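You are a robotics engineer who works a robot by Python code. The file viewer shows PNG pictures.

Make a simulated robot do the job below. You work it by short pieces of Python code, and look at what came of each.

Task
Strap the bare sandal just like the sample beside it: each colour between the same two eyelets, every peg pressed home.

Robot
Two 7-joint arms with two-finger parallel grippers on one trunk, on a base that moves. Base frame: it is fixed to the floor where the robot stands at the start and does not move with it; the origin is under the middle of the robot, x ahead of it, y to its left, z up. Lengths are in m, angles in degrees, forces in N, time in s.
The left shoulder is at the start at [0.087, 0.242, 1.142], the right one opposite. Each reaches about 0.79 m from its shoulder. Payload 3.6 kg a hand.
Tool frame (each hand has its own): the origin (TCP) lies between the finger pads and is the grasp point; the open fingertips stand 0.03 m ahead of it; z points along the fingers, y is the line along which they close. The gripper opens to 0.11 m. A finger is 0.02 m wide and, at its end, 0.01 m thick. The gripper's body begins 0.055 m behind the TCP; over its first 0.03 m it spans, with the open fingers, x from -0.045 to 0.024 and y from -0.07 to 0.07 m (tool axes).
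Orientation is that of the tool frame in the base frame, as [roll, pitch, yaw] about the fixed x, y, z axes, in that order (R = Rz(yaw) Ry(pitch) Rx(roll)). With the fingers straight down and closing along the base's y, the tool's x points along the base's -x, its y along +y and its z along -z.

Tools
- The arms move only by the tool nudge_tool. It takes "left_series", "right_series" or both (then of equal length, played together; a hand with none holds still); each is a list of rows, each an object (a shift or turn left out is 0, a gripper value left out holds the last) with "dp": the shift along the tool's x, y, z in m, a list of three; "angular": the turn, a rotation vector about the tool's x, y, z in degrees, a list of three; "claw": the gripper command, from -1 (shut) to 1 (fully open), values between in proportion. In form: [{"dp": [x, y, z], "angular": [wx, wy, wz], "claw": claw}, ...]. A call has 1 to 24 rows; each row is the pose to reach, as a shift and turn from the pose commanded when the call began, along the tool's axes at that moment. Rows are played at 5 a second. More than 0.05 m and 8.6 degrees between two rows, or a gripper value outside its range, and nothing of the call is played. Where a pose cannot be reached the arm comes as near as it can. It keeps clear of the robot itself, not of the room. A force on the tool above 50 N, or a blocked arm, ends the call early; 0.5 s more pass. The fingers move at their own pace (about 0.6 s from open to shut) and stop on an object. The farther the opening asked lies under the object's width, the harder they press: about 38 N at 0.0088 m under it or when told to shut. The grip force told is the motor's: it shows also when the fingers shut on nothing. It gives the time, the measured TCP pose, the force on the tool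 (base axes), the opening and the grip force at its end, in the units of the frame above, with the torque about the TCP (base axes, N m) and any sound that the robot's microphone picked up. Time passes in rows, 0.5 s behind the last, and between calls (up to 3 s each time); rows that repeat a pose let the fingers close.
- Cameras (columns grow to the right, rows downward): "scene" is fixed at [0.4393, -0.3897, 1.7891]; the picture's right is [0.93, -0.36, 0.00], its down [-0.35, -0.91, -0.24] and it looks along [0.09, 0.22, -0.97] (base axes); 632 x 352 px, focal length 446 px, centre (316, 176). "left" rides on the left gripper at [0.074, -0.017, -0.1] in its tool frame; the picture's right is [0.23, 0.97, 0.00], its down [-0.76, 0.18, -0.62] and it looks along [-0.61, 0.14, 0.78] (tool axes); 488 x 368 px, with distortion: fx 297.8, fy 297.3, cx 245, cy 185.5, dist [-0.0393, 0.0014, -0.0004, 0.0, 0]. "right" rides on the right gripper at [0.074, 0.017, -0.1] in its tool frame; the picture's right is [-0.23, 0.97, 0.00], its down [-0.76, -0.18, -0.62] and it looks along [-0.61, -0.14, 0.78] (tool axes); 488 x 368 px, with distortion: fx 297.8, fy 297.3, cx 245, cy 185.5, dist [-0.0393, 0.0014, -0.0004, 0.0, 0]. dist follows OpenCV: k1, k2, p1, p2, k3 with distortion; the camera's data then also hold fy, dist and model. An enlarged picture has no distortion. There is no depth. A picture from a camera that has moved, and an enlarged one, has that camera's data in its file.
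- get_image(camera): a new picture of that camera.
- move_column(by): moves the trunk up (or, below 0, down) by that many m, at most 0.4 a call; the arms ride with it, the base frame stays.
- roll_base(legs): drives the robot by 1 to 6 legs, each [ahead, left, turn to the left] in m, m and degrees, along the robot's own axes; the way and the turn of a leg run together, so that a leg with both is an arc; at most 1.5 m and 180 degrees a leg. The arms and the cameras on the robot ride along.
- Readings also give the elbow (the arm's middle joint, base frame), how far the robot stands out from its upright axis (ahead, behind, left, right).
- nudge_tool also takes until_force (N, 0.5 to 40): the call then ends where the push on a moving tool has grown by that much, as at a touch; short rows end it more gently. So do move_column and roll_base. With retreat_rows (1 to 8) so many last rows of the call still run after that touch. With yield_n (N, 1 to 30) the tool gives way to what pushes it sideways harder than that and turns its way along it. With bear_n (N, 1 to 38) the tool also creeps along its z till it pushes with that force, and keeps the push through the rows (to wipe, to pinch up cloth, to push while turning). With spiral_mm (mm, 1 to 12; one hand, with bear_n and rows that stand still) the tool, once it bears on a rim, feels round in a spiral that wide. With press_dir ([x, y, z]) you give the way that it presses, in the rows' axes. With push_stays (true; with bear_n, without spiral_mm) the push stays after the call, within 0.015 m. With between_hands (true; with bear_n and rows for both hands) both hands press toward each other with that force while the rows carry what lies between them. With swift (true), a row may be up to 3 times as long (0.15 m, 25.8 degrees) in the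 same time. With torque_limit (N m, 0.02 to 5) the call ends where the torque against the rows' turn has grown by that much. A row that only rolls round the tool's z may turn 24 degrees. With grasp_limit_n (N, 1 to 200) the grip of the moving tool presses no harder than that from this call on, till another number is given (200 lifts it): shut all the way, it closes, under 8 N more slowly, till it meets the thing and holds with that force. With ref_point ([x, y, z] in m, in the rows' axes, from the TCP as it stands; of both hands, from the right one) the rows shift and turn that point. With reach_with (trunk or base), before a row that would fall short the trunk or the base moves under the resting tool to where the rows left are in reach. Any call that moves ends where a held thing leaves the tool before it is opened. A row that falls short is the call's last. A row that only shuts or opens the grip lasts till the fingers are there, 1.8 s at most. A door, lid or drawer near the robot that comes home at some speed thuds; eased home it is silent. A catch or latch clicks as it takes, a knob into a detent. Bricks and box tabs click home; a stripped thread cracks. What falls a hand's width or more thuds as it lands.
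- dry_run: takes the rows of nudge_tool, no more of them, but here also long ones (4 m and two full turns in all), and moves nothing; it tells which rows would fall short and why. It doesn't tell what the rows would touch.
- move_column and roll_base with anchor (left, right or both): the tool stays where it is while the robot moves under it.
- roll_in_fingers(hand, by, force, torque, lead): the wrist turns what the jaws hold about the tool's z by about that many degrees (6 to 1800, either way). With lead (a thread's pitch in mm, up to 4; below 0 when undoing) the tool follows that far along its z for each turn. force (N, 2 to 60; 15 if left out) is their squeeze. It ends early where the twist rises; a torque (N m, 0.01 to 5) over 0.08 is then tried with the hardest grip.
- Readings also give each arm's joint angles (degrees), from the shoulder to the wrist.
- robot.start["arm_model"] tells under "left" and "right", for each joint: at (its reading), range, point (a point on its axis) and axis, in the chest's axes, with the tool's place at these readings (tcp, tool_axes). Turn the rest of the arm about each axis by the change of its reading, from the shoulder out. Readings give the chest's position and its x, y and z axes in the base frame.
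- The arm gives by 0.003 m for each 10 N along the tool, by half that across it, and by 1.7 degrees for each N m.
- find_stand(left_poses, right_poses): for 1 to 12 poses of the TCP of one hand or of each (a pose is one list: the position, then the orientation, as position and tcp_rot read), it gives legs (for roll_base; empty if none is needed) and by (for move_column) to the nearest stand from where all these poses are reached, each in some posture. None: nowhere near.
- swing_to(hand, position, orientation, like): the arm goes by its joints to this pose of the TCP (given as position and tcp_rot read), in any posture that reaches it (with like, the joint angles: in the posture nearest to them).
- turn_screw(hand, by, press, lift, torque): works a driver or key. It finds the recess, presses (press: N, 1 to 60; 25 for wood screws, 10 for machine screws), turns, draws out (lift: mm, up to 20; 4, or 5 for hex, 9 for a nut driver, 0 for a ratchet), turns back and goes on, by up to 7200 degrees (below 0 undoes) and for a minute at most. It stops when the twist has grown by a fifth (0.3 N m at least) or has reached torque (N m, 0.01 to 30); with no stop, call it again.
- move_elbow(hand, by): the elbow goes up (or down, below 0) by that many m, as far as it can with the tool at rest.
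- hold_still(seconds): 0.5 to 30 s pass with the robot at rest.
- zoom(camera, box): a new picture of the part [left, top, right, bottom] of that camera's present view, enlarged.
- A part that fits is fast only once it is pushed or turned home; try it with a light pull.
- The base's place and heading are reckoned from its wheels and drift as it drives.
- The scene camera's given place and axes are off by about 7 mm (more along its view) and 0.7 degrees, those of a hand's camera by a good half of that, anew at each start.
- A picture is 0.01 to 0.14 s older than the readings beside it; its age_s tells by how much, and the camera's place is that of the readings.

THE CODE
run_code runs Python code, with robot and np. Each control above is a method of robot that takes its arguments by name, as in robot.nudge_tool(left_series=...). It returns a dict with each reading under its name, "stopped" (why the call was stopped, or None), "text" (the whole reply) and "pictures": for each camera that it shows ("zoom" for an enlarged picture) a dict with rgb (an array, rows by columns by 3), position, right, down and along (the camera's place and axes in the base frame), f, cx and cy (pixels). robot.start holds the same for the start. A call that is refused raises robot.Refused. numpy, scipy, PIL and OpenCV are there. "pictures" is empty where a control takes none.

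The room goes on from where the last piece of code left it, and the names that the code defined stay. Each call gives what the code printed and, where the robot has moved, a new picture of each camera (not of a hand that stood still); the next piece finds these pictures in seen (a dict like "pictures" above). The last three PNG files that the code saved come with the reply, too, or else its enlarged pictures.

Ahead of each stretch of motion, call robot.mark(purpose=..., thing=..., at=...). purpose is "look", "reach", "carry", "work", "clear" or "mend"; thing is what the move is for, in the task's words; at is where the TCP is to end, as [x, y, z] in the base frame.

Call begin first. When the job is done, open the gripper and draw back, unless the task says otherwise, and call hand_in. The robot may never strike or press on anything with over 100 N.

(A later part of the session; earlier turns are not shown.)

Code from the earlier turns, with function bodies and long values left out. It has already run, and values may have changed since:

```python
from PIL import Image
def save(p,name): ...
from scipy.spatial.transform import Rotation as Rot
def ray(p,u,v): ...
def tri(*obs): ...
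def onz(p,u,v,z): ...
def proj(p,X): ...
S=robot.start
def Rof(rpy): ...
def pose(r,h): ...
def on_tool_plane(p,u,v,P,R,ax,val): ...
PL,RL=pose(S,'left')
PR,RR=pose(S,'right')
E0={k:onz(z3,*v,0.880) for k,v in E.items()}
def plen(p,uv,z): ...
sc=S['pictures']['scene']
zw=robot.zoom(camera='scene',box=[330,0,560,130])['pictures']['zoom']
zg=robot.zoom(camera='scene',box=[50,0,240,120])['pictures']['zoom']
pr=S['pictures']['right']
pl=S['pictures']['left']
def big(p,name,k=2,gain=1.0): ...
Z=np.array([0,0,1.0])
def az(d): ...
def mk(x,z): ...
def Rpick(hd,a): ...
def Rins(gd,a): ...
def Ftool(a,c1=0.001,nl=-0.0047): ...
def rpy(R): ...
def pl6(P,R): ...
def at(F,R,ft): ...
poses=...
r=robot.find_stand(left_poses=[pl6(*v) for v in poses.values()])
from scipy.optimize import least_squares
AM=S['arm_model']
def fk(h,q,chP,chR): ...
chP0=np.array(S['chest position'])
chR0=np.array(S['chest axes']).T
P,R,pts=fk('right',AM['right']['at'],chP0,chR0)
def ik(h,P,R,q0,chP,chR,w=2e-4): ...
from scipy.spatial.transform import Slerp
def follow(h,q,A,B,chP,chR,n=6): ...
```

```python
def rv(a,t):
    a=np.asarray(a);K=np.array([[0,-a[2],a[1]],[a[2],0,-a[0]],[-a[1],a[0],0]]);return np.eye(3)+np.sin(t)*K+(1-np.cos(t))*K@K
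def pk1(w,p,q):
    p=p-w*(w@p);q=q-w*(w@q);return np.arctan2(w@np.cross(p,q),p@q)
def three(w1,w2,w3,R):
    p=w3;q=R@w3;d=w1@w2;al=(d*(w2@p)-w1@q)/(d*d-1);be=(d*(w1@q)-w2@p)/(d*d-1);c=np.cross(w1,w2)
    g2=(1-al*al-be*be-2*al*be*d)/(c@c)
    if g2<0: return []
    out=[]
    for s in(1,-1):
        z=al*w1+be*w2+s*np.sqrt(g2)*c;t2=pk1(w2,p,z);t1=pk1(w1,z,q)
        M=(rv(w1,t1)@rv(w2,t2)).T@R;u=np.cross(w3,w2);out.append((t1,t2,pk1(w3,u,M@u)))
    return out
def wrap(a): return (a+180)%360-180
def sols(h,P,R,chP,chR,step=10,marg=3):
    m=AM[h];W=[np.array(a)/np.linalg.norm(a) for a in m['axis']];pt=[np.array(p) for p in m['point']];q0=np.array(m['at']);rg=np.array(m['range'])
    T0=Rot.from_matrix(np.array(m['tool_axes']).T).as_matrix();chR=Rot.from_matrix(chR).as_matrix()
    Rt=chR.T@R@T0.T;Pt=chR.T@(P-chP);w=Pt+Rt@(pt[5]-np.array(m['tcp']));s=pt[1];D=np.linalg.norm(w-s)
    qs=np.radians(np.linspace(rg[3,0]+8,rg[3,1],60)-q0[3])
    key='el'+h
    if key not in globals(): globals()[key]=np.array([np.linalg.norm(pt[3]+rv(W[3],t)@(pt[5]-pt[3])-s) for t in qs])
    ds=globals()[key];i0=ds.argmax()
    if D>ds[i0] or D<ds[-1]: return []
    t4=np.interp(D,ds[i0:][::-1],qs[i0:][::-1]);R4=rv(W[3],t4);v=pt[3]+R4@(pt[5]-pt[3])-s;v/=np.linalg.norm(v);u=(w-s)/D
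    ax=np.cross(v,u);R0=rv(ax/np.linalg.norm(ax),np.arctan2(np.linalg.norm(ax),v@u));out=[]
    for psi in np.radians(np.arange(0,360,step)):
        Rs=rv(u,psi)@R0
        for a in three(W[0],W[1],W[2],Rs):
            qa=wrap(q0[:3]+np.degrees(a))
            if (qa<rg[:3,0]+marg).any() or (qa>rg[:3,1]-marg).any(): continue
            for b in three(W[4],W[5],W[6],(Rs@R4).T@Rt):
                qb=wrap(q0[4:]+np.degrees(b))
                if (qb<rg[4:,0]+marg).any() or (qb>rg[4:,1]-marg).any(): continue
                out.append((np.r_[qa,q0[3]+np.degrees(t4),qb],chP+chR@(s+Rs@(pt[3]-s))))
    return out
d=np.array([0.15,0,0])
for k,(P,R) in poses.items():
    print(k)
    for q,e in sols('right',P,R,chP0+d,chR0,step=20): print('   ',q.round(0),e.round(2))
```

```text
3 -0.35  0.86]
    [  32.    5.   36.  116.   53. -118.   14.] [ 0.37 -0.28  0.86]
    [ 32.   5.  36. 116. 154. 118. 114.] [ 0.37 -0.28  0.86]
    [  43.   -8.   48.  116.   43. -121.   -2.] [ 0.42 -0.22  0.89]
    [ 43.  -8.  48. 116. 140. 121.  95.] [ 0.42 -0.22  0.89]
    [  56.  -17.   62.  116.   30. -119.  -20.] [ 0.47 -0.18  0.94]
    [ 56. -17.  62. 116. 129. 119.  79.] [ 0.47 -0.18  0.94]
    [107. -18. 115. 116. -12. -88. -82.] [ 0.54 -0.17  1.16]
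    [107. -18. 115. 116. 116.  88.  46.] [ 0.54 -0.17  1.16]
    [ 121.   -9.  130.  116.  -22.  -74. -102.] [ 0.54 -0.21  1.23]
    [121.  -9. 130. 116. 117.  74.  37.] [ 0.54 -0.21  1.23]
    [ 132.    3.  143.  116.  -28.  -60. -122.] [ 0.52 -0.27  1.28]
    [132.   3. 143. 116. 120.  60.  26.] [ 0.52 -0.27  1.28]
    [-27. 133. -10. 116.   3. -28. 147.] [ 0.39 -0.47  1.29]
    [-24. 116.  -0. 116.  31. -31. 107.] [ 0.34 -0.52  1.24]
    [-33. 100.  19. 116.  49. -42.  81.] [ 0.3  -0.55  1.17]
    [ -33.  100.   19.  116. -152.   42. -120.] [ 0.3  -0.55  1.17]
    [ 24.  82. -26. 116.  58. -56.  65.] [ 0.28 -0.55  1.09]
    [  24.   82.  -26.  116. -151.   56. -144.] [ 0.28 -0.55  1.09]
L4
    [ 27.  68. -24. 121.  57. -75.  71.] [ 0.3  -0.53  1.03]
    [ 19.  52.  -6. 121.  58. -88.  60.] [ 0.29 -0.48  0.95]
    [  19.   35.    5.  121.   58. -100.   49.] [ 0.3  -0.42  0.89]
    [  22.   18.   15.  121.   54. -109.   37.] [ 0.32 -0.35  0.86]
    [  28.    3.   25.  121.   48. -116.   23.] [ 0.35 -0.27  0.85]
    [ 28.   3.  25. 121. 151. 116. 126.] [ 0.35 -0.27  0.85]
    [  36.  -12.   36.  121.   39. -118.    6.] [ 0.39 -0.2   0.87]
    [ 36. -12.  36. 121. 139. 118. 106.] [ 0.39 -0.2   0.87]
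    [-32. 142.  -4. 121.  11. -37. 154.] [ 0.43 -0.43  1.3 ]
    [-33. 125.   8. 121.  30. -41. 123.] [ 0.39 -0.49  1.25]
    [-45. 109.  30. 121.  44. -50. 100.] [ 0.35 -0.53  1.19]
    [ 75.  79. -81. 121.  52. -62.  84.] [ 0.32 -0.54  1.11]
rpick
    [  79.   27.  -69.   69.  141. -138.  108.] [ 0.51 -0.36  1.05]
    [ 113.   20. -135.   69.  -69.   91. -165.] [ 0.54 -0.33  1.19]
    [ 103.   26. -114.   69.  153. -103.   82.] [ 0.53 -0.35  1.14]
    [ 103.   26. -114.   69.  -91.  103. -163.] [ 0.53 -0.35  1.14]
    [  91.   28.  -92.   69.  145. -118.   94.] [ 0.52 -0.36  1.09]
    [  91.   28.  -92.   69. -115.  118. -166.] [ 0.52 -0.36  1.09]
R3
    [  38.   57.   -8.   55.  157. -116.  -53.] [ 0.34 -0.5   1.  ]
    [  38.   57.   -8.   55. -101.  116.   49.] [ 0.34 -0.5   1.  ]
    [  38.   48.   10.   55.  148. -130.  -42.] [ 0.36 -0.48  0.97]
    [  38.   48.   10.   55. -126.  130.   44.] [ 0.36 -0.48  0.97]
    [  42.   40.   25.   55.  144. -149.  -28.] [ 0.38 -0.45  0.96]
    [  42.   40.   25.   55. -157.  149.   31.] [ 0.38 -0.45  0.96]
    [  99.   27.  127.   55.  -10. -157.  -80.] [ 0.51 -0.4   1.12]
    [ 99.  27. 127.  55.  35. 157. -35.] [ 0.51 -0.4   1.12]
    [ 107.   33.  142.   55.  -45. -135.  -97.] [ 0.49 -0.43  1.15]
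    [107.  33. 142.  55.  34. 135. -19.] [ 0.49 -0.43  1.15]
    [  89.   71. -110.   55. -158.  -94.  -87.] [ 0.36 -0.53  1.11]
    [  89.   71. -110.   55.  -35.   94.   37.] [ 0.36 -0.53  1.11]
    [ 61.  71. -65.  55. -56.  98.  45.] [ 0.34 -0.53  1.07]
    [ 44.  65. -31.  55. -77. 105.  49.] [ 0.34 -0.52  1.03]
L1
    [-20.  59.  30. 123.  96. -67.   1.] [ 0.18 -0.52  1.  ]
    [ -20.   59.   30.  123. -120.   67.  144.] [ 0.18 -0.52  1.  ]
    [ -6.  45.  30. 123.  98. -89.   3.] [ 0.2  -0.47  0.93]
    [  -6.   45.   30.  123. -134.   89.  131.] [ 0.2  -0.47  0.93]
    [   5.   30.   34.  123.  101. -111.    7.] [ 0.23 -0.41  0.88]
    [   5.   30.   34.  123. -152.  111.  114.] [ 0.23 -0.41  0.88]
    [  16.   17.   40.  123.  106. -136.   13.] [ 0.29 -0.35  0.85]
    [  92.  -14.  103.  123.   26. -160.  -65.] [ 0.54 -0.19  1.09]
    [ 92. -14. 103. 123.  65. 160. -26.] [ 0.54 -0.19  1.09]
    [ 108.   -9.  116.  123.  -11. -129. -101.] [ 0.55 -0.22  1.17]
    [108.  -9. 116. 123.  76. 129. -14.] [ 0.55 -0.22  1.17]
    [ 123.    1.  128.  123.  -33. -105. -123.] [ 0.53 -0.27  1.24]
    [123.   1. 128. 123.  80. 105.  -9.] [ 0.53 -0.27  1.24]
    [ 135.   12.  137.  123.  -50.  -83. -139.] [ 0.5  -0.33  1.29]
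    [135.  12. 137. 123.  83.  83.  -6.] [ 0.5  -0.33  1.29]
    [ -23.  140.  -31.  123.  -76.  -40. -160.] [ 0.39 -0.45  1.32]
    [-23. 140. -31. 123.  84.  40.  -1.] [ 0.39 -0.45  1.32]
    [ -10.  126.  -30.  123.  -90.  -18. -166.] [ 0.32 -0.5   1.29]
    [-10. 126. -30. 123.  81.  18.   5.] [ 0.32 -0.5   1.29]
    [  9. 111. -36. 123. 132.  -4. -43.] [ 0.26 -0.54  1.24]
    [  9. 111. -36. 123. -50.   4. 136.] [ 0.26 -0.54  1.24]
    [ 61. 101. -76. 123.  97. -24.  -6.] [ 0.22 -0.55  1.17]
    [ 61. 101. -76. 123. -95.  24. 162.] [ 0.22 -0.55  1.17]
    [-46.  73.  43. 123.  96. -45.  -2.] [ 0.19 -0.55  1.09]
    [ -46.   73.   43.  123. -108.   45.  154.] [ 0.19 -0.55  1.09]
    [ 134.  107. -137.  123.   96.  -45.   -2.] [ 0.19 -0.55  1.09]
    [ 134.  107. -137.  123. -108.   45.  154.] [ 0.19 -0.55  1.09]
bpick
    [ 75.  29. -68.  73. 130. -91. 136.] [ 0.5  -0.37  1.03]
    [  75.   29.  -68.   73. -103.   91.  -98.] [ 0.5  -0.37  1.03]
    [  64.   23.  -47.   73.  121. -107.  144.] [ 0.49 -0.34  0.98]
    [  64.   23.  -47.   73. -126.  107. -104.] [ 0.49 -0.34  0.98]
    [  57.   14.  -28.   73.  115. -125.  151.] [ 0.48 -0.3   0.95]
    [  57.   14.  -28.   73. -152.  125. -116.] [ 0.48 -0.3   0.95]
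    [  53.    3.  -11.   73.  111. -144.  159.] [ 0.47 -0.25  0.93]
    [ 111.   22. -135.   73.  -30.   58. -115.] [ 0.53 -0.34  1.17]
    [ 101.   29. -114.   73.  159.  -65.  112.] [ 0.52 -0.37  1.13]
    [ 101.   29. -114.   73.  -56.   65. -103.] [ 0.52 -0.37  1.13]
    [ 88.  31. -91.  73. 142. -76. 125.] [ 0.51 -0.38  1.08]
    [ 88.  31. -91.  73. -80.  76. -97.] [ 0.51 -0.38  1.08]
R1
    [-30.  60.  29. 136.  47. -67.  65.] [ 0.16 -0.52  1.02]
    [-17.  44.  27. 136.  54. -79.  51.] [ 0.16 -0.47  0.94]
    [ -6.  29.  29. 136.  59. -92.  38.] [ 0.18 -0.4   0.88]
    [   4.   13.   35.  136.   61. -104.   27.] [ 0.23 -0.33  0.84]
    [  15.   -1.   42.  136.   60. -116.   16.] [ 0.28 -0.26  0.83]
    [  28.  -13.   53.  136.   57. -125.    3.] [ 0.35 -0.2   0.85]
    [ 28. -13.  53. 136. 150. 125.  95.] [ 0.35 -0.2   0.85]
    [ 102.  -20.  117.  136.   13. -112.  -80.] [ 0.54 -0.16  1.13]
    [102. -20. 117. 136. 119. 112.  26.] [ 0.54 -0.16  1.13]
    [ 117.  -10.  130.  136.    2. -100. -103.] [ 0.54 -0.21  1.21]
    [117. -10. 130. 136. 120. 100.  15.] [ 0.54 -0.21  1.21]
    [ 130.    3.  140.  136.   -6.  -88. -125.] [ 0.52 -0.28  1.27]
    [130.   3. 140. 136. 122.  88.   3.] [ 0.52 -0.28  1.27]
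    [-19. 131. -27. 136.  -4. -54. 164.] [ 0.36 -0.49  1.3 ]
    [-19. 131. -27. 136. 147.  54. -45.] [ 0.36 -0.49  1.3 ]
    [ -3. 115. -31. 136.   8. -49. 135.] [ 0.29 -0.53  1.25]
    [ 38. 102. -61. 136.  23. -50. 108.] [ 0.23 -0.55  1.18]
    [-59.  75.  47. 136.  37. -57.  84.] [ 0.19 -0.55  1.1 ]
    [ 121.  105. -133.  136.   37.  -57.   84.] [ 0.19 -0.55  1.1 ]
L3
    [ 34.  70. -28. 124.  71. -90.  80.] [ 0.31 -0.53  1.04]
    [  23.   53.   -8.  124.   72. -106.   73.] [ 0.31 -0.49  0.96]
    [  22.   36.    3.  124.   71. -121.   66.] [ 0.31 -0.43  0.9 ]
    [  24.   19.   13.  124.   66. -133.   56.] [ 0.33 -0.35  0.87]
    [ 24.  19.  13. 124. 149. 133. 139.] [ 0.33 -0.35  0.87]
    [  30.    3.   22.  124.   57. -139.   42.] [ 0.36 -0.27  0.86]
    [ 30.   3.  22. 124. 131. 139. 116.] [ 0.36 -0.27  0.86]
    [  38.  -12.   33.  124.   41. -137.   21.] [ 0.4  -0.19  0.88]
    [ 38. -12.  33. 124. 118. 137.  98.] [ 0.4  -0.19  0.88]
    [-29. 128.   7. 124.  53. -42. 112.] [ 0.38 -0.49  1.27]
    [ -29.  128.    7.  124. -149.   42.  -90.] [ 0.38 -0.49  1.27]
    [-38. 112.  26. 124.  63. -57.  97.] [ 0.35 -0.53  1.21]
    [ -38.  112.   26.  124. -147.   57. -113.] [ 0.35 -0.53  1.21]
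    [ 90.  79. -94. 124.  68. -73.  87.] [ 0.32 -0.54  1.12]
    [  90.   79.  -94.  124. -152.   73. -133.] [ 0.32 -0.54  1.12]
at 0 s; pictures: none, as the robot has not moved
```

```python
import time
def interp(A,B,n):
    sl=Slerp([0,1],Rot.from_matrix([A[1],B[1]]));return [(A[0]*(1-t)+B[0]*t,sl(t).as_matrix()) for t in np.linspace(0,1,n+1)[1:]]
def states(h,A,chP,chR,marg=6,step=10):
    s=[q for q,e in sols(h,A[0],A[1],chP,chR,step=step,marg=marg) if e[2]>0.95 and (e[1]-chP[1])*(1 if h=='left' else -1)>0.2]
    return np.array(s).reshape(-1,7)
def go(h,Q,C,A,B,chP,chR,marg=6):
    ang=np.degrees(Rot.from_matrix(A[1].T@B[1]).magnitude());n=int(max(2,ang/12,np.linalg.norm(A[0]-B[0])/0.06))
    for X in interp(A,B,n):
        N=states(h,X,chP,chR,marg)
        if len(N)==0 or len(Q)==0: return np.zeros((0,7)),np.zeros(0)
        D=np.abs(N[:,None]-Q[None]);T=np.where(D.max(2)<45,np.linalg.norm(D,axis=2),np.inf)+C[None]
        C=T.min(1);ok=np.isfinite(C);Q=N[ok];C=C[ok]
    return Q,C
FL=np.diag([-1,-1,1.0])
t0=time.time()
picks={'w':(poses['wpick'],'R4',45),'r':(poses['rpick'],'R3',65),'b':(poses['bpick'],'R1',50)}
for h,d in (('right',[0.15,0,0]),('left',[0.15,-0.2,0])):
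  chP=chP0+np.array(d)
  for opt,M in (('B',np.eye(3)),('A',FL)):
    for k,(pk,ey,a) in picks.items():
        A=(pk[0],pk[1]@M);Q=states(h,A,chP,chR0)
        line=f'{h} {opt} {k} n={len(Q)}: '
        for g in (150,174,-160,-135,-110):
            B=at(E0[ey],Rins(g,a),Ftool(a));B=(B[0],B[1]@M)
            Q2,C=go(h,Q,np.zeros(len(Q)),A,B,chP,chR0)
            line+=f' [{g}: '+(f'{C.min():.0f} {Q2[C.argmin()][4:].round(0)}' if len(C) else '-')+']'
        print(line)
print(time.time()-t0)
```

```text
right B w n=8:  [150: 152 [ 55. -76. 115.]] [174: 176 [ 54. -49.  72.]] [-160: 225 [ 91. -76.   5.]] [-135: 191 [-47.  47.  95.]] [-110: 200 [-56.  83.  59.]]
right B r n=11:  [150: 177 [ 21. -87. 129.]] [174: 229 [ 34. -46.  47.]] [-160: 237 [-121.  -13. -153.]] [-135: 243 [131. -83. -44.]] [-110: 231 [ 148. -130.  -42.]]
right B b n=17:  [150: 174 [ 42. -88. 124.]] [174: 211 [ 13. -43. 115.]] [-160: 228 [ 93. -71.  -0.]] [-135: 228 [121. -92. -25.]] [-110: 220 [ 142. -119.  -35.]]
right A w n=8:  [150: 152 [ 55. -76. -65.]] [174: 173 [-151.   49.   47.]] [-160: 226 [-101.   38.  -18.]] [-135: 191 [-47.  47. -85.]] [-110: 200 [ -56.   83. -121.]]
right A r n=13:  [150: 177 [ 21. -87. -51.]] [174: 229 [  34.  -46. -133.]] [-160: 226 [-101.   40.  -46.]] [-135: 216 [-97.  83. -92.]] [-110: 223 [-113.  123. -132.]]
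right A b n=17:  [150: 173 [ 42. -88. -56.]] [174: 211 [ 13. -43. -65.]] [-160: 215 [-126.   71.  -39.]] [-135: 223 [-113.   92.  -79.]] [-110: 232 [-106.  109. -112.]]
left B w n=14:  [150: -] [174: -] [-160: -] [-135: -] [-110: -]
left B r n=0:  [150: -] [174: -] [-160: -] [-135: -] [-110: -]
left B b n=0:  [150: -] [174: -] [-160: -] [-135: -] [-110: -]
left A w n=14:  [150: -] [174: -] [-160: -] [-135: -] [-110: -]
left A r n=0:  [150: -] [174: -] [-160: -] [-135: -] [-110: -]
left A b n=0:  [150: -] [174: -] [-160: -] [-135: -] [-110: -]
14.91691517829895
at 0 s; pictures: none, as the robot has not moved
```

```python
def chain(h,d,seq,q0=None,marg=6,chP=None,chR=None):
    chP=chP0+np.array(d) if chP is None else chP;chR=chR0 if chR is None else chR
    q0=np.array(AM[h]['at']) if q0 is None else np.array(q0);P,R,_=fk(h,q0,chP,chR);A=(P,Rot.from_matrix(R).as_matrix());Q=q0[None];C=np.zeros(1)
    for k,B in seq:
        Q,C=go(h,Q,C,A,B,chP,chR,marg);A=B
        if not len(C): print('   ',k,'FAIL');return
        print('   ',k,len(C),round(C.min()),Q[C.argmin()].round(0))
def ins(e,g,a,M=np.eye(3)):
    P,R=at(E0[e],Rins(g,a),Ftool(a));return e,(P,R@M)
for d in ([0.15,0,0],[0.15,-0.08,0],[0.15,0,-0.06]):
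  for g in (-160,-135):
    print(d,g)
    chain('right',d,[('w',poses['wpick']),ins('R4',g,45),ins('L4',g,45),('r',poses['rpick']),ins('R3',-120,65),ins('L1',g,45),('b',poses['bpick']),ins('R1',g,50),ins('L3',g,35)],marg=2)
for q,e in sols('right',*poses['wpick'],chP0+np.array([0.15,0,0]),chR0,step=15): print('   ',q.round(0),e.round(2))
```

```text
[0.15, 0, 0] -160
    w FAIL
[0.15, 0, 0] -135
    w FAIL
[0.15, -0.08, 0] -160
    w FAIL
[0.15, -0.08, 0] -135
    w FAIL
[0.15, 0, -0.06] -160
    w FAIL
[0.15, 0, -0.06] -135
    w FAIL
    [ 120.   -8. -140.   94.  148. -102.   33.] [ 0.53 -0.18  1.22]
    [ 120.   -8. -140.   94.  -95.  102.  149.] [ 0.53 -0.18  1.22]
    [ 112.   -1. -129.   94.  146. -117.   45.] [ 0.55 -0.22  1.19]
    [ 112.   -1. -129.   94. -112.  117.  146.] [ 0.55 -0.22  1.19]
    [ 104.    5. -118.   94.  148. -135.   58.] [ 0.55 -0.24  1.14]
    [ 104.    5. -118.   94. -133.  135.  137.] [ 0.55 -0.24  1.14]
at 0 s; pictures: none, as the robot has not moved
```

```python
d=np.array([0.13,0,0])
pre=(poses['wpick'][0]+np.array([0.0,0.02,0.15]),poses['wpick'][1])
ss=[(q,e) for q,e in sols('right',*pre,chP0+d,chR0,step=10) if q[5]<0]
for q,e in ss: print('   ',q.round(0),e.round(2))
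q1=[q for q,e in ss if e[2]>1.1][0]
for g in (174,-165):
    print(g)
    chain('right',d,[('w',poses['wpick']),ins('R4',g,45),ins('L4',g,40),('r',poses['rpick']),ins('R3',-120,65),ins('L1',-150,40),('b',poses['bpick']),ins('R1',g,50),ins('L3',170,30)],q0=q1,marg=6)
q0=np.array(AM['right']['at'])
for t in np.linspace(0,1,11):
    P,R,p=fk('right',q0*(1-t)+q1*t,chP0+d,chR0);print(round(t,1),P,R[:,2],p[3])
```

```text
Traceback (most recent call last):
  File "code13", line 6, in <module>
    q1=[q for q,e in ss if e[2]>1.1][0]
       ~~~~~~~~~~~~~~~~~~~~~~~~~~~~~^^^
IndexError: list index out of range
at 0 s; pictures: none, as the robot has not moved
```

```python
for d in ([0.13,0,0],[0.13,0.06,0],[0.13,0,0.08]):
  d=np.array(d)
  for nm,A in (('grasp',poses['wpick']),('back .05',(poses['wpick'][0]-0.05*poses['wpick'][1][:,2],poses['wpick'][1])),('up',(poses['wpick'][0]+[0,0,0.08],poses['wpick'][1])),('pre',(np.array([0.56,-0.11,1.0]),Rpick(-115,65)))):
    print(d,nm)
    for q,e in sols('right',*A,chP0+d,chR0,step=10,marg=0):
        if q[5]<0: print('   ',q.round(0),e.round(2))
```

```text
[0.13 0.   0.  ] grasp
    [ 122.  -13. -146.   89.  152.  -97.   24.] [ 0.51 -0.16  1.23]
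    [ 118.   -7. -139.   89.  148. -106.   32.] [ 0.52 -0.18  1.21]
    [ 113.   -2. -132.   89.  146. -115.   39.] [ 0.53 -0.21  1.19]
    [ 108.    2. -125.   89.  146. -126.   47.] [ 0.53 -0.23  1.16]
    [ 102.    5. -117.   89.  148. -139.   57.] [ 0.53 -0.24  1.14]
    [  96.    8. -109.   89.  154. -155.   70.] [ 0.53 -0.26  1.11]
[0.13 0.   0.  ] back .05
    [ 126.  -17. -144.   84.  160. -103.   23.] [ 0.49 -0.14  1.25]
    [ 122.  -12. -137.   84.  157. -111.   31.] [ 0.51 -0.16  1.23]
    [ 117.   -7. -130.   84.  155. -120.   39.] [ 0.52 -0.18  1.21]
    [ 112.   -4. -123.   84.  154. -130.   48.] [ 0.52 -0.2   1.19]
    [ 106.   -0. -115.   84.  157. -143.   58.] [ 0.53 -0.21  1.16]
[0.13 0.   0.  ] up
    [ 136.  -12. -144.   94.  161. -100.   20.] [ 0.48 -0.16  1.29]
    [ 131.   -7. -138.   94.  158. -108.   28.] [ 0.49 -0.19  1.28]
    [ 126.   -2. -131.   94.  157. -118.   37.] [ 0.51 -0.21  1.26]
    [ 120.    3. -124.   94.  157. -129.   46.] [ 0.52 -0.23  1.23]
    [ 114.    6. -116.   94.  161. -142.   58.] [ 0.52 -0.25  1.2 ]
[0.13 0.   0.  ] pre
    [ 145.    1. -139.  100.  164.  -89.   22.] [ 0.46 -0.23  1.34]
    [ 139.    6. -131.  100.  159.  -96.   30.] [ 0.47 -0.25  1.32]
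    [ 133.   11. -124.  100.  157. -105.   39.] [ 0.49 -0.28  1.3 ]
    [ 127.   15. -116.  100.  155. -114.   48.] [ 0.5  -0.29  1.27]
    [ 120.   17. -107.  100.  156. -125.   57.] [ 0.51 -0.31  1.23]
    [ 112.   19.  -98.  100.  159. -138.   69.] [ 0.52 -0.32  1.2 ]
[0.13 0.06 0.  ] grasp
    [ 120.    1. -142.   97.  141. -102.   30.] [ 0.52 -0.17  1.22]
    [ 115.    7. -134.   97.  140. -112.   37.] [ 0.53 -0.2   1.2 ]
    [ 109.   12. -127.   97.  140. -124.   45.] [ 0.53 -0.22  1.17]
    [ 103.   15. -118.   97.  143. -137.   54.] [ 0.53 -0.24  1.14]
    [  96.   18. -109.   97.  150. -154.   68.] [ 0.52 -0.25  1.11]
[0.13 0.06 0.  ] back .05
    [ 128.   -9. -146.   94.  153.  -97.   21.] [ 0.5  -0.12  1.26]
    [ 124.   -3. -140.   94.  150. -106.   29.] [ 0.51 -0.14  1.24]
    [ 119.    2. -132.   94.  148. -116.   37.] [ 0.52 -0.17  1.22]
    [ 114.    6. -125.   94.  148. -127.   46.] [ 0.53 -0.19  1.2 ]
    [ 108.   10. -117.   94.  151. -140.   56.] [ 0.53 -0.21  1.17]
    [ 101.   13. -109.   94.  160. -158.   71.] [ 0.53 -0.22  1.13]
[0.13 0.06 0.  ] up
    [ 133.    2. -141.  102.  151. -105.   26.] [ 0.49 -0.17  1.29]
    [ 128.    7. -134.  102.  150. -115.   35.] [ 0.5  -0.2   1.27]
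    [ 122.   12. -126.  102.  151. -127.   44.] [ 0.51 -0.23  1.24]
    [ 116.   16. -118.  102.  155. -141.   55.] [ 0.52 -0.24  1.21]
[0.13 0.06 0.  ] pre
    [ 147.   10. -143.  107.  157.  -87.   19.] [ 0.45 -0.22  1.35]
    [ 141.   16. -135.  107.  154.  -95.   28.] [ 0.46 -0.25  1.33]
    [ 135.   21. -127.  107.  152. -105.   36.] [ 0.48 -0.27  1.3 ]
    [ 128.   25. -118.  107.  152. -115.   45.] [ 0.49 -0.29  1.26]
    [ 120.   28. -108.  107.  154. -127.   55.] [ 0.49 -0.3   1.23]
    [ 111.   30.  -97.  107.  159. -142.   68.] [ 0.5  -0.31  1.19]
[0.13 0.   0.08] grasp
    [ 107.  -12. -146.   80.  142.  -98.   28.] [ 0.52 -0.16  1.23]
    [ 103.   -7. -138.   80.  139. -107.   34.] [ 0.53 -0.18  1.21]
    [  99.   -3. -131.   80.  136. -116.   40.] [ 0.53 -0.21  1.19]
    [  94.    1. -123.   80.  135. -126.   47.] [ 0.53 -0.22  1.17]
    [  88.    4. -115.   80.  135. -138.   54.] [ 0.52 -0.24  1.14]
    [  83.    6. -107.   80.  138. -152.   63.] [ 0.51 -0.25  1.12]
[0.13 0.   0.08] back .05
    [ 111.  -17. -144.   76.  151. -102.   27.] [ 0.51 -0.14  1.25]
    [ 107.  -12. -137.   76.  147. -110.   33.] [ 0.52 -0.16  1.24]
    [ 103.   -8. -130.   76.  144. -119.   40.] [ 0.52 -0.18  1.22]
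    [  98.   -4. -122.   76.  143. -129.   47.] [ 0.53 -0.19  1.19]
    [  93.   -1. -115.   76.  143. -141.   56.] [ 0.52 -0.21  1.17]
    [  87.    1. -107.   76.  148. -156.   68.] [ 0.52 -0.22  1.14]
[0.13 0.   0.08] up
    [ 122.  -13. -146.   89.  152.  -97.   24.] [ 0.51 -0.16  1.31]
    [ 118.   -7. -139.   89.  148. -106.   32.] [ 0.52 -0.18  1.29]
    [ 113.   -2. -132.   89.  146. -115.   39.] [ 0.53 -0.21  1.27]
    [ 108.    2. -125.   89.  146. -126.   47.] [ 0.53 -0.23  1.24]
    [ 102.    5. -117.   89.  148. -139.   57.] [ 0.53 -0.24  1.22]
    [  96.    8. -109.   89.  154. -155.   70.] [ 0.53 -0.26  1.19]
[0.13 0.   0.08] pre
    [  94.   19.  -90.  100.  150. -147.   77.] [ 0.52 -0.32  1.18]
    [ 138.   -6. -147.  100.  158.  -73.   17.] [ 0.48 -0.19  1.39]
    [ 133.   -0. -140.  100.  152.  -81.   25.] [ 0.49 -0.22  1.37]
    [ 128.    5. -133.  100.  147.  -89.   33.] [ 0.5  -0.25  1.35]
    [ 122.   10. -125.  100.  144.  -98.   41.] [ 0.51 -0.27  1.32]
    [ 116.   14. -117.  100.  142. -108.   48.] [ 0.52 -0.29  1.29]
    [ 109.   17. -109.  100.  142. -119.   56.] [ 0.52 -0.31  1.26]
    [ 101.   19. -100.  100.  144. -132.   65.] [ 0.52 -0.31  1.22]
at 0 s; pictures: none, as the robot has not moved
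```

```python
def pickA(F,hd,a):
    P,R=at(F,Rpick(hd,a),Ftool(a));return P,R@FL
for d in ([0.13,0,0],[0.13,0,-0.05]):
  for g in (174,-160):
    print(d,g)
    chain('right',d,[('w',pickA([0.5597,-0.1523,0.849],-101,57)),ins('R4',g,57,FL),ins('L4',g,45,FL),('r',pickA([0.654,-0.1749,0.849],167,66)),ins('R3',-145,66,FL),ins('L1',-150,45,FL),('b',pickA([0.7003,-0.0653,0.849],105.5,57)),ins('R1',g,57,FL),ins('L3',g,30,FL)],marg=6)
print(proj(zg,S['pictures']['left']['position']))
for nm,t in dict(tip=(0,-0.055,0.03),b1=(0.024,-0.07,-0.055),b2=(-0.045,-0.07,-0.055),wr=(0,0,-0.19)).items(): print(nm,proj(zg,PL+RL@np.array(t)))
for uv in [(90,160),(115,190),(165,194),(177,148),(100,120)]: print('cam',on_tool_plane(zg,*uv,PL,RL,1,-0.03),on_tool_plane(zg,*uv,PL,RL,1,-0.01))
for uv in [(402,30),(440,115),(400,135)]: print('box',on_tool_plane(zg,*uv,PL,RL,1,0.02),on_tool_plane(zg,*uv,PL,RL,1,-0.02))
for uv in [(5,315),(40,255)]: print('rail',on_tool_plane(pr,*uv,PR,RR,0,0.024))
```

```text
[0.13, 0, 0] 174
    w 6 166 [  94.   16. -101.   98. -153.  144.  -53.]
    R4 FAIL
[0.13, 0, 0] -160
    w 6 166 [  94.   16. -101.   98. -153.  144.  -53.]
    R4 6 387 [   8.   53.   13.  101. -120.   58.  -40.]
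    L4 12 423 [  21.   57.   -4.  107. -137.   72.  -23.]
    r 7 567 [  80.   23.  -68.   63. -147.  139.   -2.]
    R3 4 791 [  0.  56.  17.  91. -85.  59. -78.]
    L1 5 857 [ -14.   61.   24.  120. -120.   66.  -35.]
    b 10 1057 [  68.   19.  -49.   68. -134.  110.   75.]
    R1 4 1283 [ -18.   46.   34.  119. -120.   60.  -41.]
    L3 6 1367 [  30.   59.  -11.  110. -145.   94.  -25.]
[0.13, 0, -0.05] 174
    w 6 158 [ 101.   17. -101.  100. -149.  147.  -55.]
    R4 FAIL
[0.13, 0, -0.05] -160
    w 6 158 [ 101.   17. -101.  100. -149.  147.  -55.]
    R4 5 382 [   6.   64.   12.  104. -114.   55.  -32.]
    L4 8 425 [  29.   68.  -12.  110. -129.   69.  -15.]
    r 7 574 [  86.   25.  -70.   65. -146.  144.   -3.]
    R3 3 811 [ -6.  66.  20.  96. -75.  53. -72.]
    L1 3 881 [ -25.   71.   37.  123. -112.   63.  -28.]
    b 10 1098 [  78.   24.  -61.   71. -119.  105.   82.]
    R1 7 1340 [  32.  112.  -55.  122. -111.   -7.   24.]
    L3 10 1414 [ -49.  102.   52.  111. -110.   60.   -2.]
[161.941  166.7854]
tip [435.5942 301.816 ]
b1 [344.552  274.6494]
b2 [484.728 225.52 ]
wr [228.8131 -52.2117]
cam [ 0.0903 -0.03   -0.1382] [ 0.1003 -0.01   -0.1113]
cam [ 0.0926 -0.03   -0.1143] [ 0.1027 -0.01   -0.086 ]
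cam [ 0.0776 -0.03   -0.1003] [ 0.0869 -0.01   -0.0713]
cam [ 0.0588 -0.03   -0.1276] [ 0.0671 -0.01   -0.1001]
cam [ 0.0746 -0.03   -0.1593] [ 0.0837 -0.01   -0.1335]
box [-0.0421  0.02   -0.0878] [-0.0468 -0.02   -0.1399]
box [-0.0394  0.02   -0.0159] [-0.0444 -0.02   -0.0751]
box [-0.0161  0.02   -0.0107] [-0.0233 -0.02   -0.0704]
rail [ 0.024  -0.0456 -0.0674]
rail [ 0.024  -0.0467 -0.0508]
at 0 s; pictures: none, as the robot has not moved
```

```python
def rows_from(A,L,claw=None):
    out=[]
    for i,(P,R) in enumerate(L):
        r={'dp':[float(x) for x in A[1].T@(P-A[0])],'angular':[float(x) for x in np.degrees(Rot.from_matrix(A[1].T@R).as_rotvec())]}
        if claw is not None and claw[i] is not None: r['claw']=float(claw[i])
        out.append(r)
    return out
def up(A,dz): return (A[0]+np.array([0,0,dz]),A[1])
def tobase(A,d,yaw=0):
    Rz=Rot.from_euler('z',-yaw,degrees=True).as_matrix();return (Rz@(A[0]-np.array(d)),Rz@A[1])
wp=pickA([0.5597,-0.1523,0.849],-101,57)
for d,yaw in (([0.13,0,0],0),([0.13,0.05,0],0)):
  for g in (174,-172,-160):
    I=ins('R4',g,57,FL)[1]
    L=interp((PR,RR),tobase(up(wp,0.1),d,yaw),5)+[tobase(wp,d,yaw),tobase(up(wp,0.1),d,yaw)]+interp(tobase(up(wp,0.1),d,yaw),tobase(up(I,0.1),d,yaw),10)+[tobase(I,d,yaw)]
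    r=robot.dry_run(right_series=rows_from((PR,RR),L));print(d,g,r['text'][:600])
```

```text
[0.13, 0, 0] 174 right hand would fall short: row 3, 4, 5, 6, 7, 8, 9, 17, 18 (row 3: the arm would meet the other arm; short by 0.006 m and 2.0 degrees; another posture of the arm reaches the last pose; with reach_with the robot looks for a place from which the rows are in reach)
[0.13, 0, 0] -172 right hand would fall short: row 3, 4, 5, 6, 7, 8, 9 (row 3: the arm would meet the other arm; short by 0.006 m and 2.0 degrees; another posture of the arm reaches the last pose; with reach_with the robot looks for a place from which the rows are in reach)
[0.13, 0, 0] -160 right hand would fall short: row 3, 4, 5, 6, 7, 8, 9 (row 3: the arm would meet the other arm; short by 0.006 m and 2.0 degrees; another posture of the arm reaches the last pose; with reach_with the robot looks for a place from which the rows are in reach)
[0.13, 0.05, 0] 174 right hand would fall short: row 17, 18 (row 17: joint 7 at its end (1 is at the shoulder); short by 0.02 m and 203.0 degrees; another posture of the arm reaches the last pose; with reach_with the robot looks for a place from which the rows are in reach)
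[0.13, 0.05, 0] -172 every row is in reach
[0.13, 0.05, 0] -160 every row is in reach
at 0 s; pictures: scene
```

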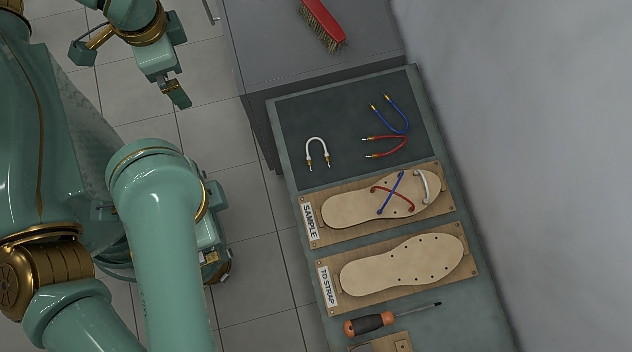

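```python
wpre=(wp[0]-0.085*wp[1][:,2]+np.array([0,0,0.02]),wp[1])
robot.mark(purpose='reach',thing='white strap',at=[float(x) for x in wp[0]])
r=robot.roll_base(legs=[[0.13,0,0]]);print(r['text'])
last=r
Lobs=(np.array([0.47,0.23,1.17]),Rins(110,33))
A=pose(r,'left');print(robot.dry_run(left_series=rows_from(A,interp(A,Lobs,10)),right_series=rows_from(pose(r,'right'),interp(pose(r,'right'),wpre,10)))['text'])
```

```text
t: 2.4
left_position: [0.4849, 0.0006, 1.1665]
left_tcp_rot: [-180.0, 0.0, -179.9]
left_ft_force: [-0.5, 0.1, 0.0]
left_wrist_torque: [-0.04, -0.02, 0.04]
left_width: 0.11
left_gripper_force: 0.0
left_joint angles: [136.9, 14.1, -86.7, 104.4, 163.9, -112.8, 129.2]
left_elbow: [0.4678, 0.2884, 1.3284]
right_position: [0.4644, -0.2484, 1.1793]
right_tcp_rot: [180.0, 0.0, -180.0]
right_ft_force: [0.6, 0.2, 0.6]
right_wrist_torque: [-0.01, 0.0, 0.01]
right_width: 0.11
right_gripper_force: 0.1
right_joint angles: [131.8, 58.7, -75.7, 124.5, -110.0, 146.3, -163.1]
right_elbow: [0.3797, -0.4943, 1.2435]
trunk travel left (down, up): [-0.259, 0.504]
robot x, y, heading: [0.1352, 0.0009, 0.2]
stands out: [0.417, 0.277, 0.34, 0.561]
chest position: [0.2024, -0.0013, 1.1461]
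chest axes: [[0.9823, 0.0007, -0.1872], [-0.0007, 1.0, 0.0001], [0.1872, 0.0, 0.9823]]
every row is in reach
at 2 s; pictures: scene, right, left
```

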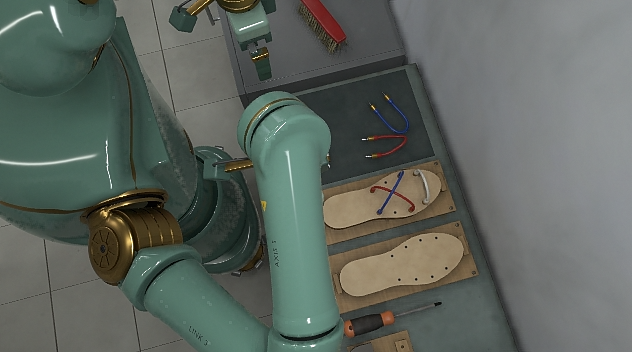

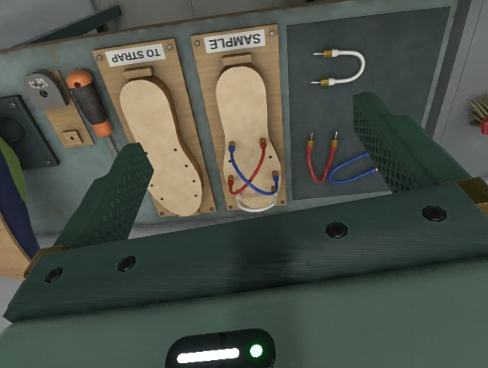

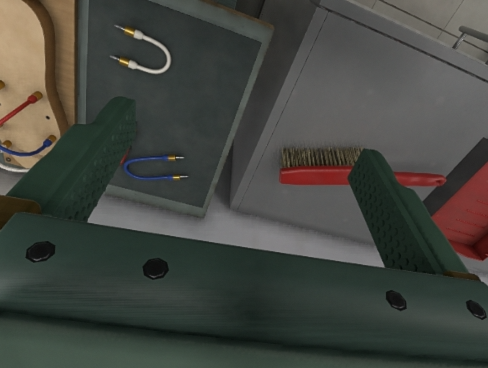

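```python
V={}
def Zm(name,cam,box,out=None,k=2,gain=1.0):
    p=robot.zoom(camera=cam,box=[int(b) for b in box])['pictures']['zoom'];V[name]=p
    if out: big(p,out,k,gain)
    return p
V['r1']=seen['right'];V['l1']=seen['left']
Zm('r1a','right',[135,125,295,230],'z1.png',2,1.2)
Zm('r1b','right',[298,35,380,97],'z2.png',2,1.2)
Zm('l1a','left',[100,15,182,77],'z3.png',2,1.2)
Zm('r1c','right',[298,120,390,190]);Zm('l1b','left',[115,135,197,197]);
```

```text
at 2 s; pictures: z1.png, z2.png, z3.png
```

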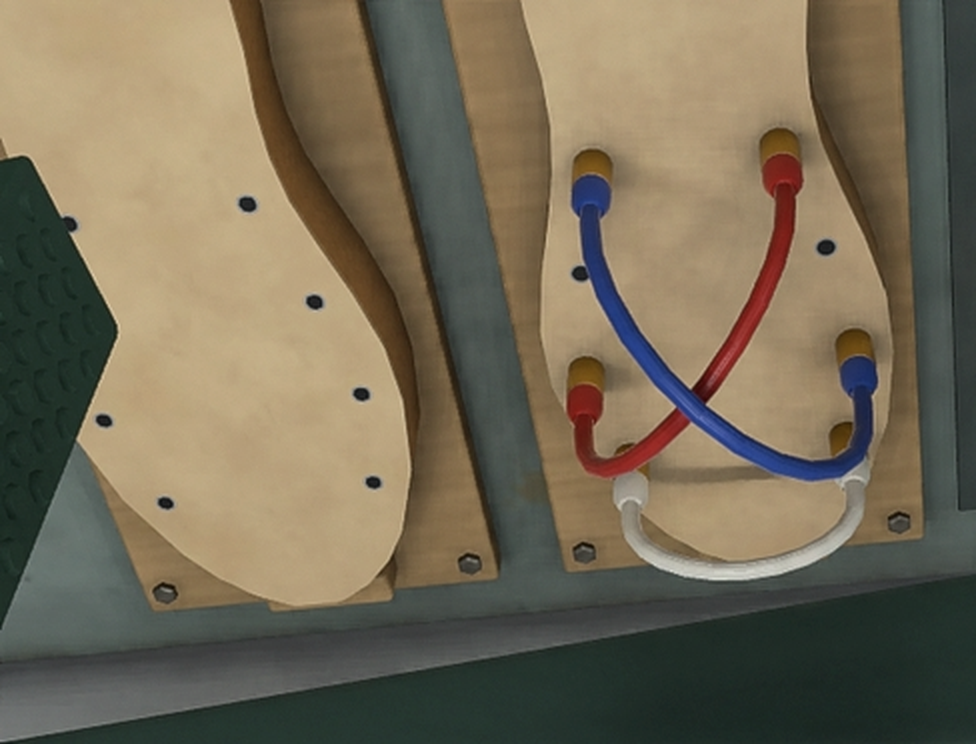

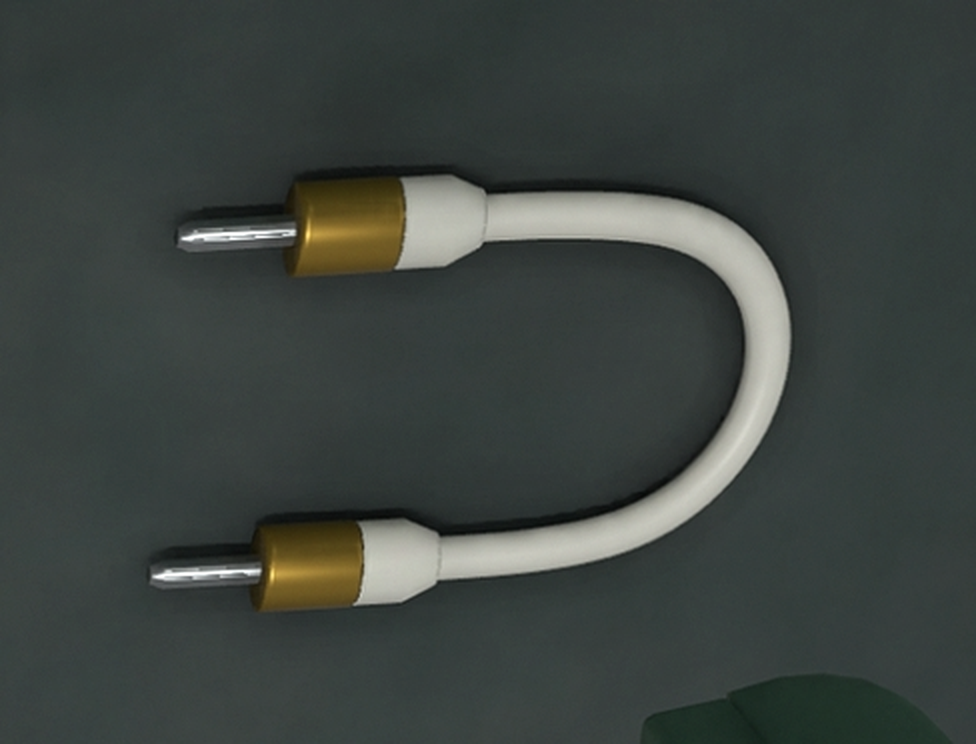

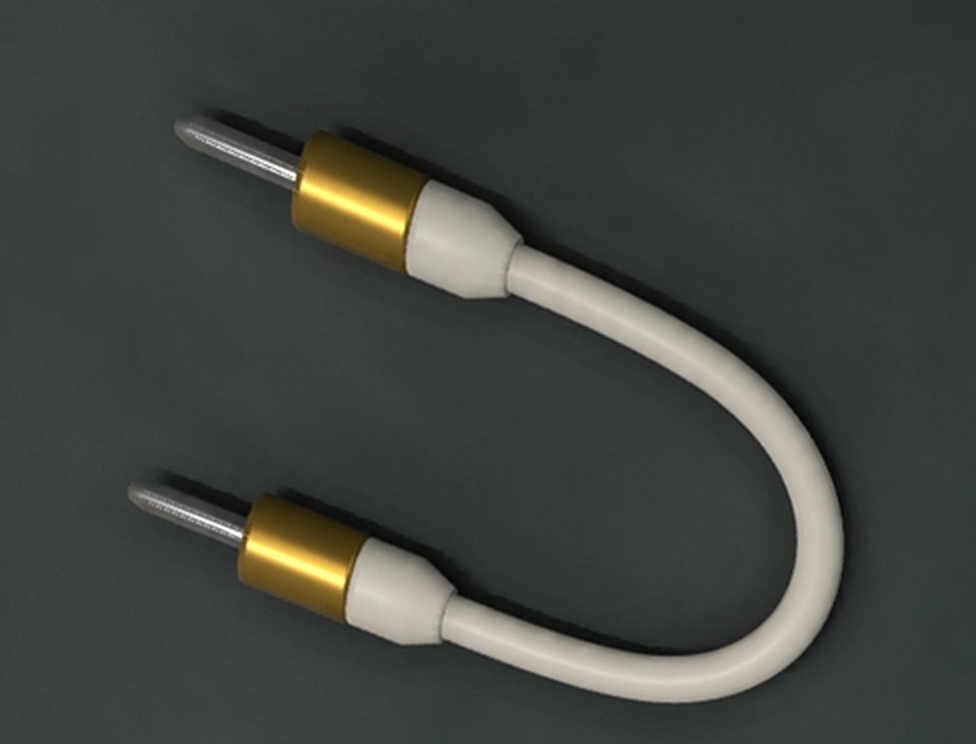

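```python
from scipy.interpolate import PchipInterpolator
from scipy.spatial.transform import RotationSpline
def clawof(w): return float(np.clip(-1+2*w/0.11,-1,1))
def path(W,vmax=0.035,wmax=7.5,n=None,nmin=2,ease=0.6):
    Ps=np.array([w[0] for w in W]);Rs=Rot.from_matrix([w[1] for w in W])
    seg=np.array([max(np.linalg.norm(Ps[i+1]-Ps[i])/vmax,np.degrees((Rs[i].inv()*Rs[i+1]).magnitude())/wmax,0.3) for i in range(len(W)-1)])
    T=np.r_[0,np.cumsum(seg)];fp=PchipInterpolator(T,Ps);
    rvs=np.array([(Rs[0].inv()*r).as_rotvec() for r in Rs]);fr=PchipInterpolator(T,rvs)
    n0=n or max(nmin,int(np.ceil(T[-1]*1.15)))
    for n in range(n0,60):
        s=np.arange(1,n+1)/n;s=(1-ease)*s+ease*(3*s*s-2*s**3)
        L=[(fp(t),(Rs[0]*Rot.from_rotvec(fr(t))).as_matrix()) for t in s*T[-1]]
        Q=[W[0]]+L
        if all(np.linalg.norm(Q[i+1][0]-Q[i][0])<0.049 and np.degrees(Rot.from_matrix(Q[i][1].T@Q[i+1][1]).magnitude())<8.45 for i in range(n)): return L
def brief(r,h='right'):
    print('t',r['t'],'stopped',r['stopped'],'|',h,r[h+'_position'],r[h+'_tcp_rot'],'F',r[h+'_ft_force'],'T',r[h+'_wrist_torque'],'w',r[h+'_width'],'g',r[h+'_gripper_force'],'q',r[h+'_joint angles'],'el',r[h+'_elbow'])
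    known=('t:','left_','right_','trunk','robot x','stands','chest')
    for l in r['text'].split('\n'):
        if not l.startswith(known): print('  >',l)
def cur(h='right'): return pose(last,h)
def play(L,claw=None,left=None,lclaw=None,**kw):
    global last
    a={}
    if L: a['right_series']=rows_from(cur(),L,claw)
    if left: a['left_series']=rows_from(cur('left'),left,lclaw)
    last=robot.nudge_tool(**a,**kw);brief(last,'right' if L else 'left');return last
print('wA',tri((V['r1b'],290/2,228/2),(V['l1a'],305/2,178/2)),'wB',tri((V['r1b'],256/2,568/2),(V['l1a'],250/2,540/2)))
L=path([cur(),wpre],n=18);n=len(L)
LL=path([cur('left'),Lobs],n=12);LL=LL+[LL[-1]]*(n-len(LL))
cl=[1+(clawof(0.028)-1)*min(1,(i+1)/10) for i in range(n)]
print(n,robot.dry_run(right_series=rows_from(cur(),L),left_series=rows_from(cur('left'),LL))['text'])
robot.mark(purpose='reach',thing='white strap, first peg',at=[float(x) for x in wp[0]])
play(L,cl,LL);brief(last,'left');print(wpre[0],rpy(wpre[1]))
```

```text
wA (array([ 0.5228, -0.1507,  0.8447]), [0.0009, 0.0009]) wB (array([ 0.5632, -0.1576,  0.8447]), [0.0002, 0.0002])
18 every row is in reach
t 6.4 stopped None | right [0.5745, -0.0817, 0.9656] [180.0, 33.1, 79.0] F [-0.8, -0.6, 0.1] T [0.02, 0.0, -0.01] w 0.028 g 0.1 q [111.5, 7.7, -104.4, 93.9, -132.4, 141.1, -49.9] el [0.5328, -0.2552, 1.1876]
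  > left joints allow a turn about the tool's z of: [210.0, -140.0]
  > right joints allow a turn about the tool's z of: [240.0, -130.0]
t 6.4 stopped None | left [0.4676, 0.2294, 1.1694] [179.7, 33.2, 109.9] F [-0.3, 0.8, -0.1] T [-0.04, -0.03, -0.01] w 0.11 g 0.1 q [95.9, 72.9, -36.9, 132.9, 161.7, -111.1, 36.7] el [0.3338, 0.5357, 1.1519]
  > left joints allow a turn about the tool's z of: [210.0, -140.0]
  > right joints allow a turn about the tool's z of: [240.0, -130.0]
[ 0.5734 -0.0816  0.9662] [180.  33.  79.]
at 6 s; pictures: scene, right, left
```

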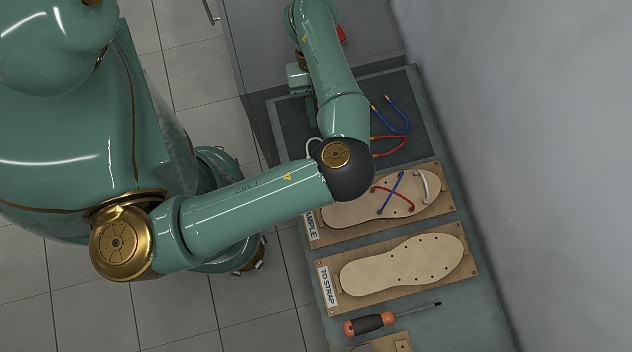

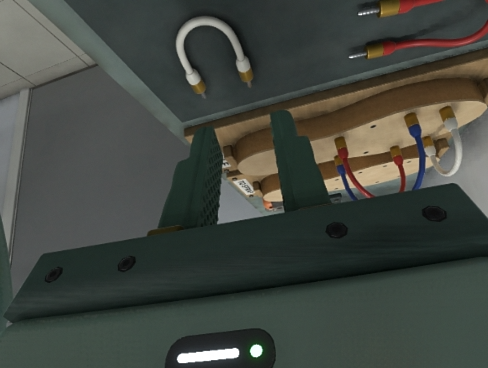

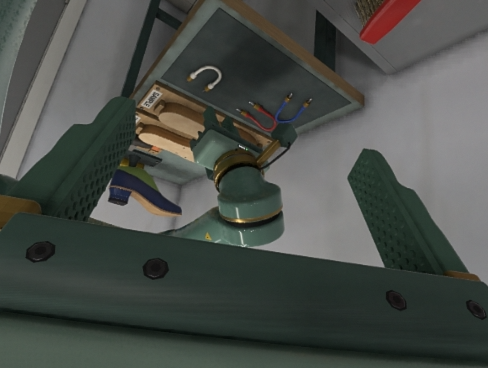

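```python
V['r2']=seen['right'];V['l2']=seen['left'];POSE={'r2':cur()}
Zm('r2a','right',[180,45,270,113],'z1.png',2,1.3)
Zm('r2f','right',[170,100,320,213],'z2.png',2,2.2)
Zm('r2b','right',[335,0,417,62],'z3.png',2,1.3)
Zm('r2c','right',[320,95,470,208]);Zm('l2a','left',[170,50,320,163]);
```

```text
at 6 s; pictures: z1.png, z2.png, z3.png
```

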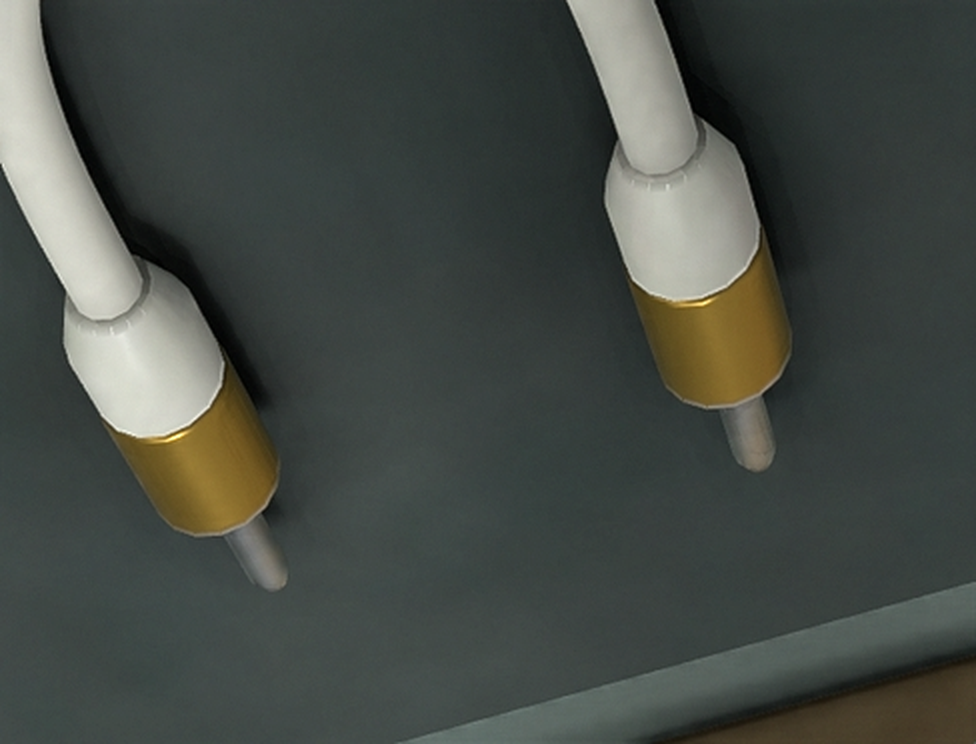

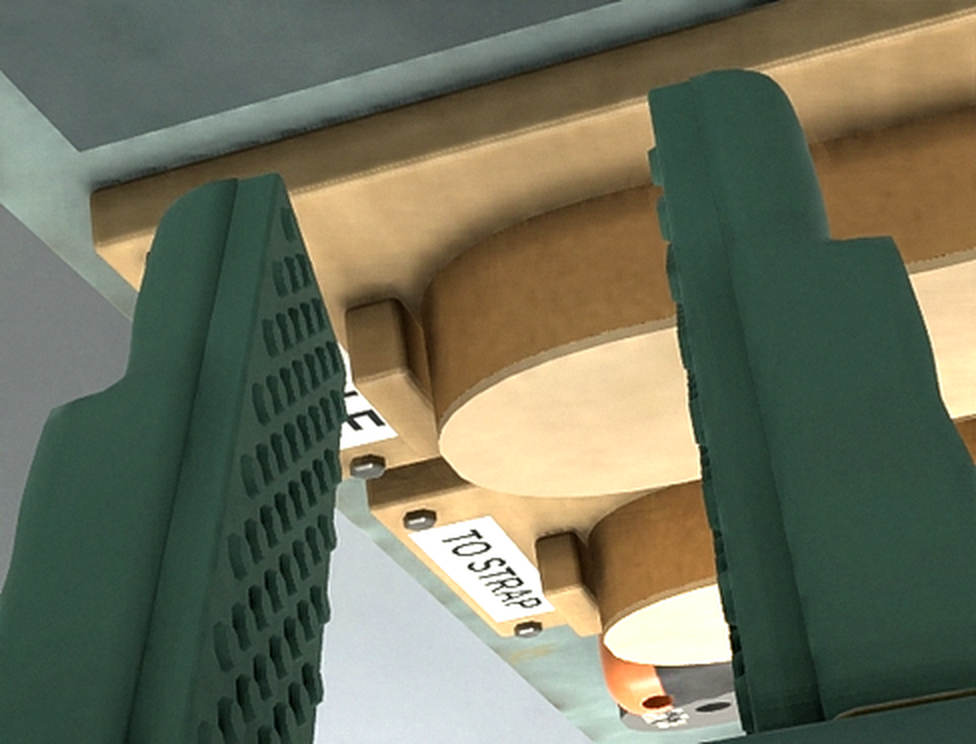

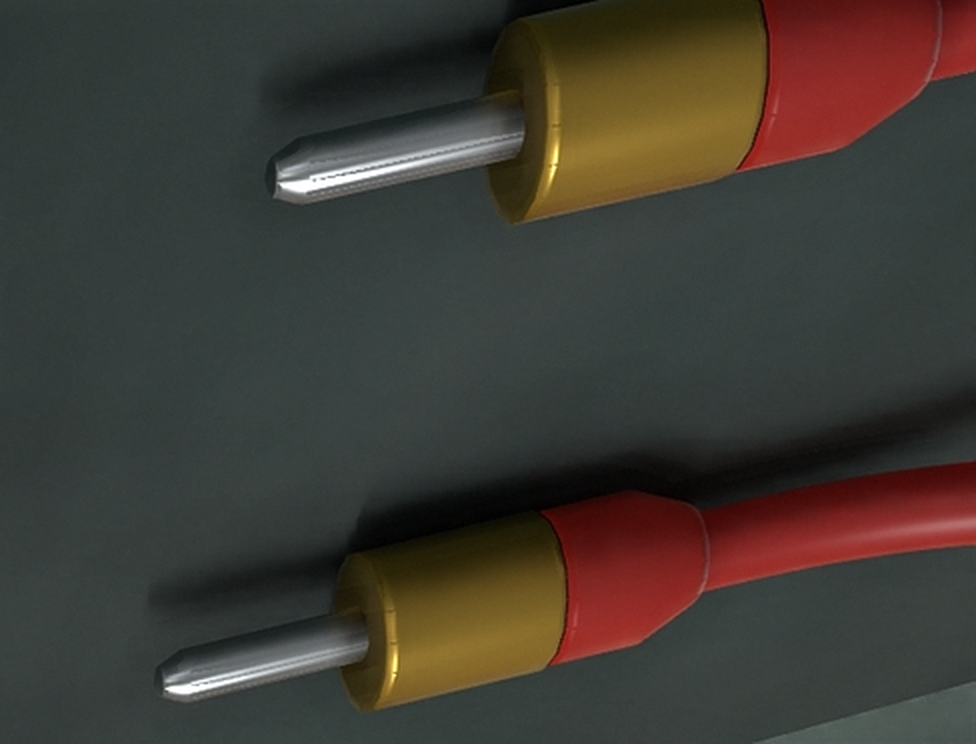

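```python
big(V['r2c'],'z1.png',2,1.3);big(V['r1c'],'z2.png',2,1.3);big(V['l2a'],'z3.png',2,1.4)
```

```text
at 6 s; pictures: z1.png, z2.png, z3.png
```

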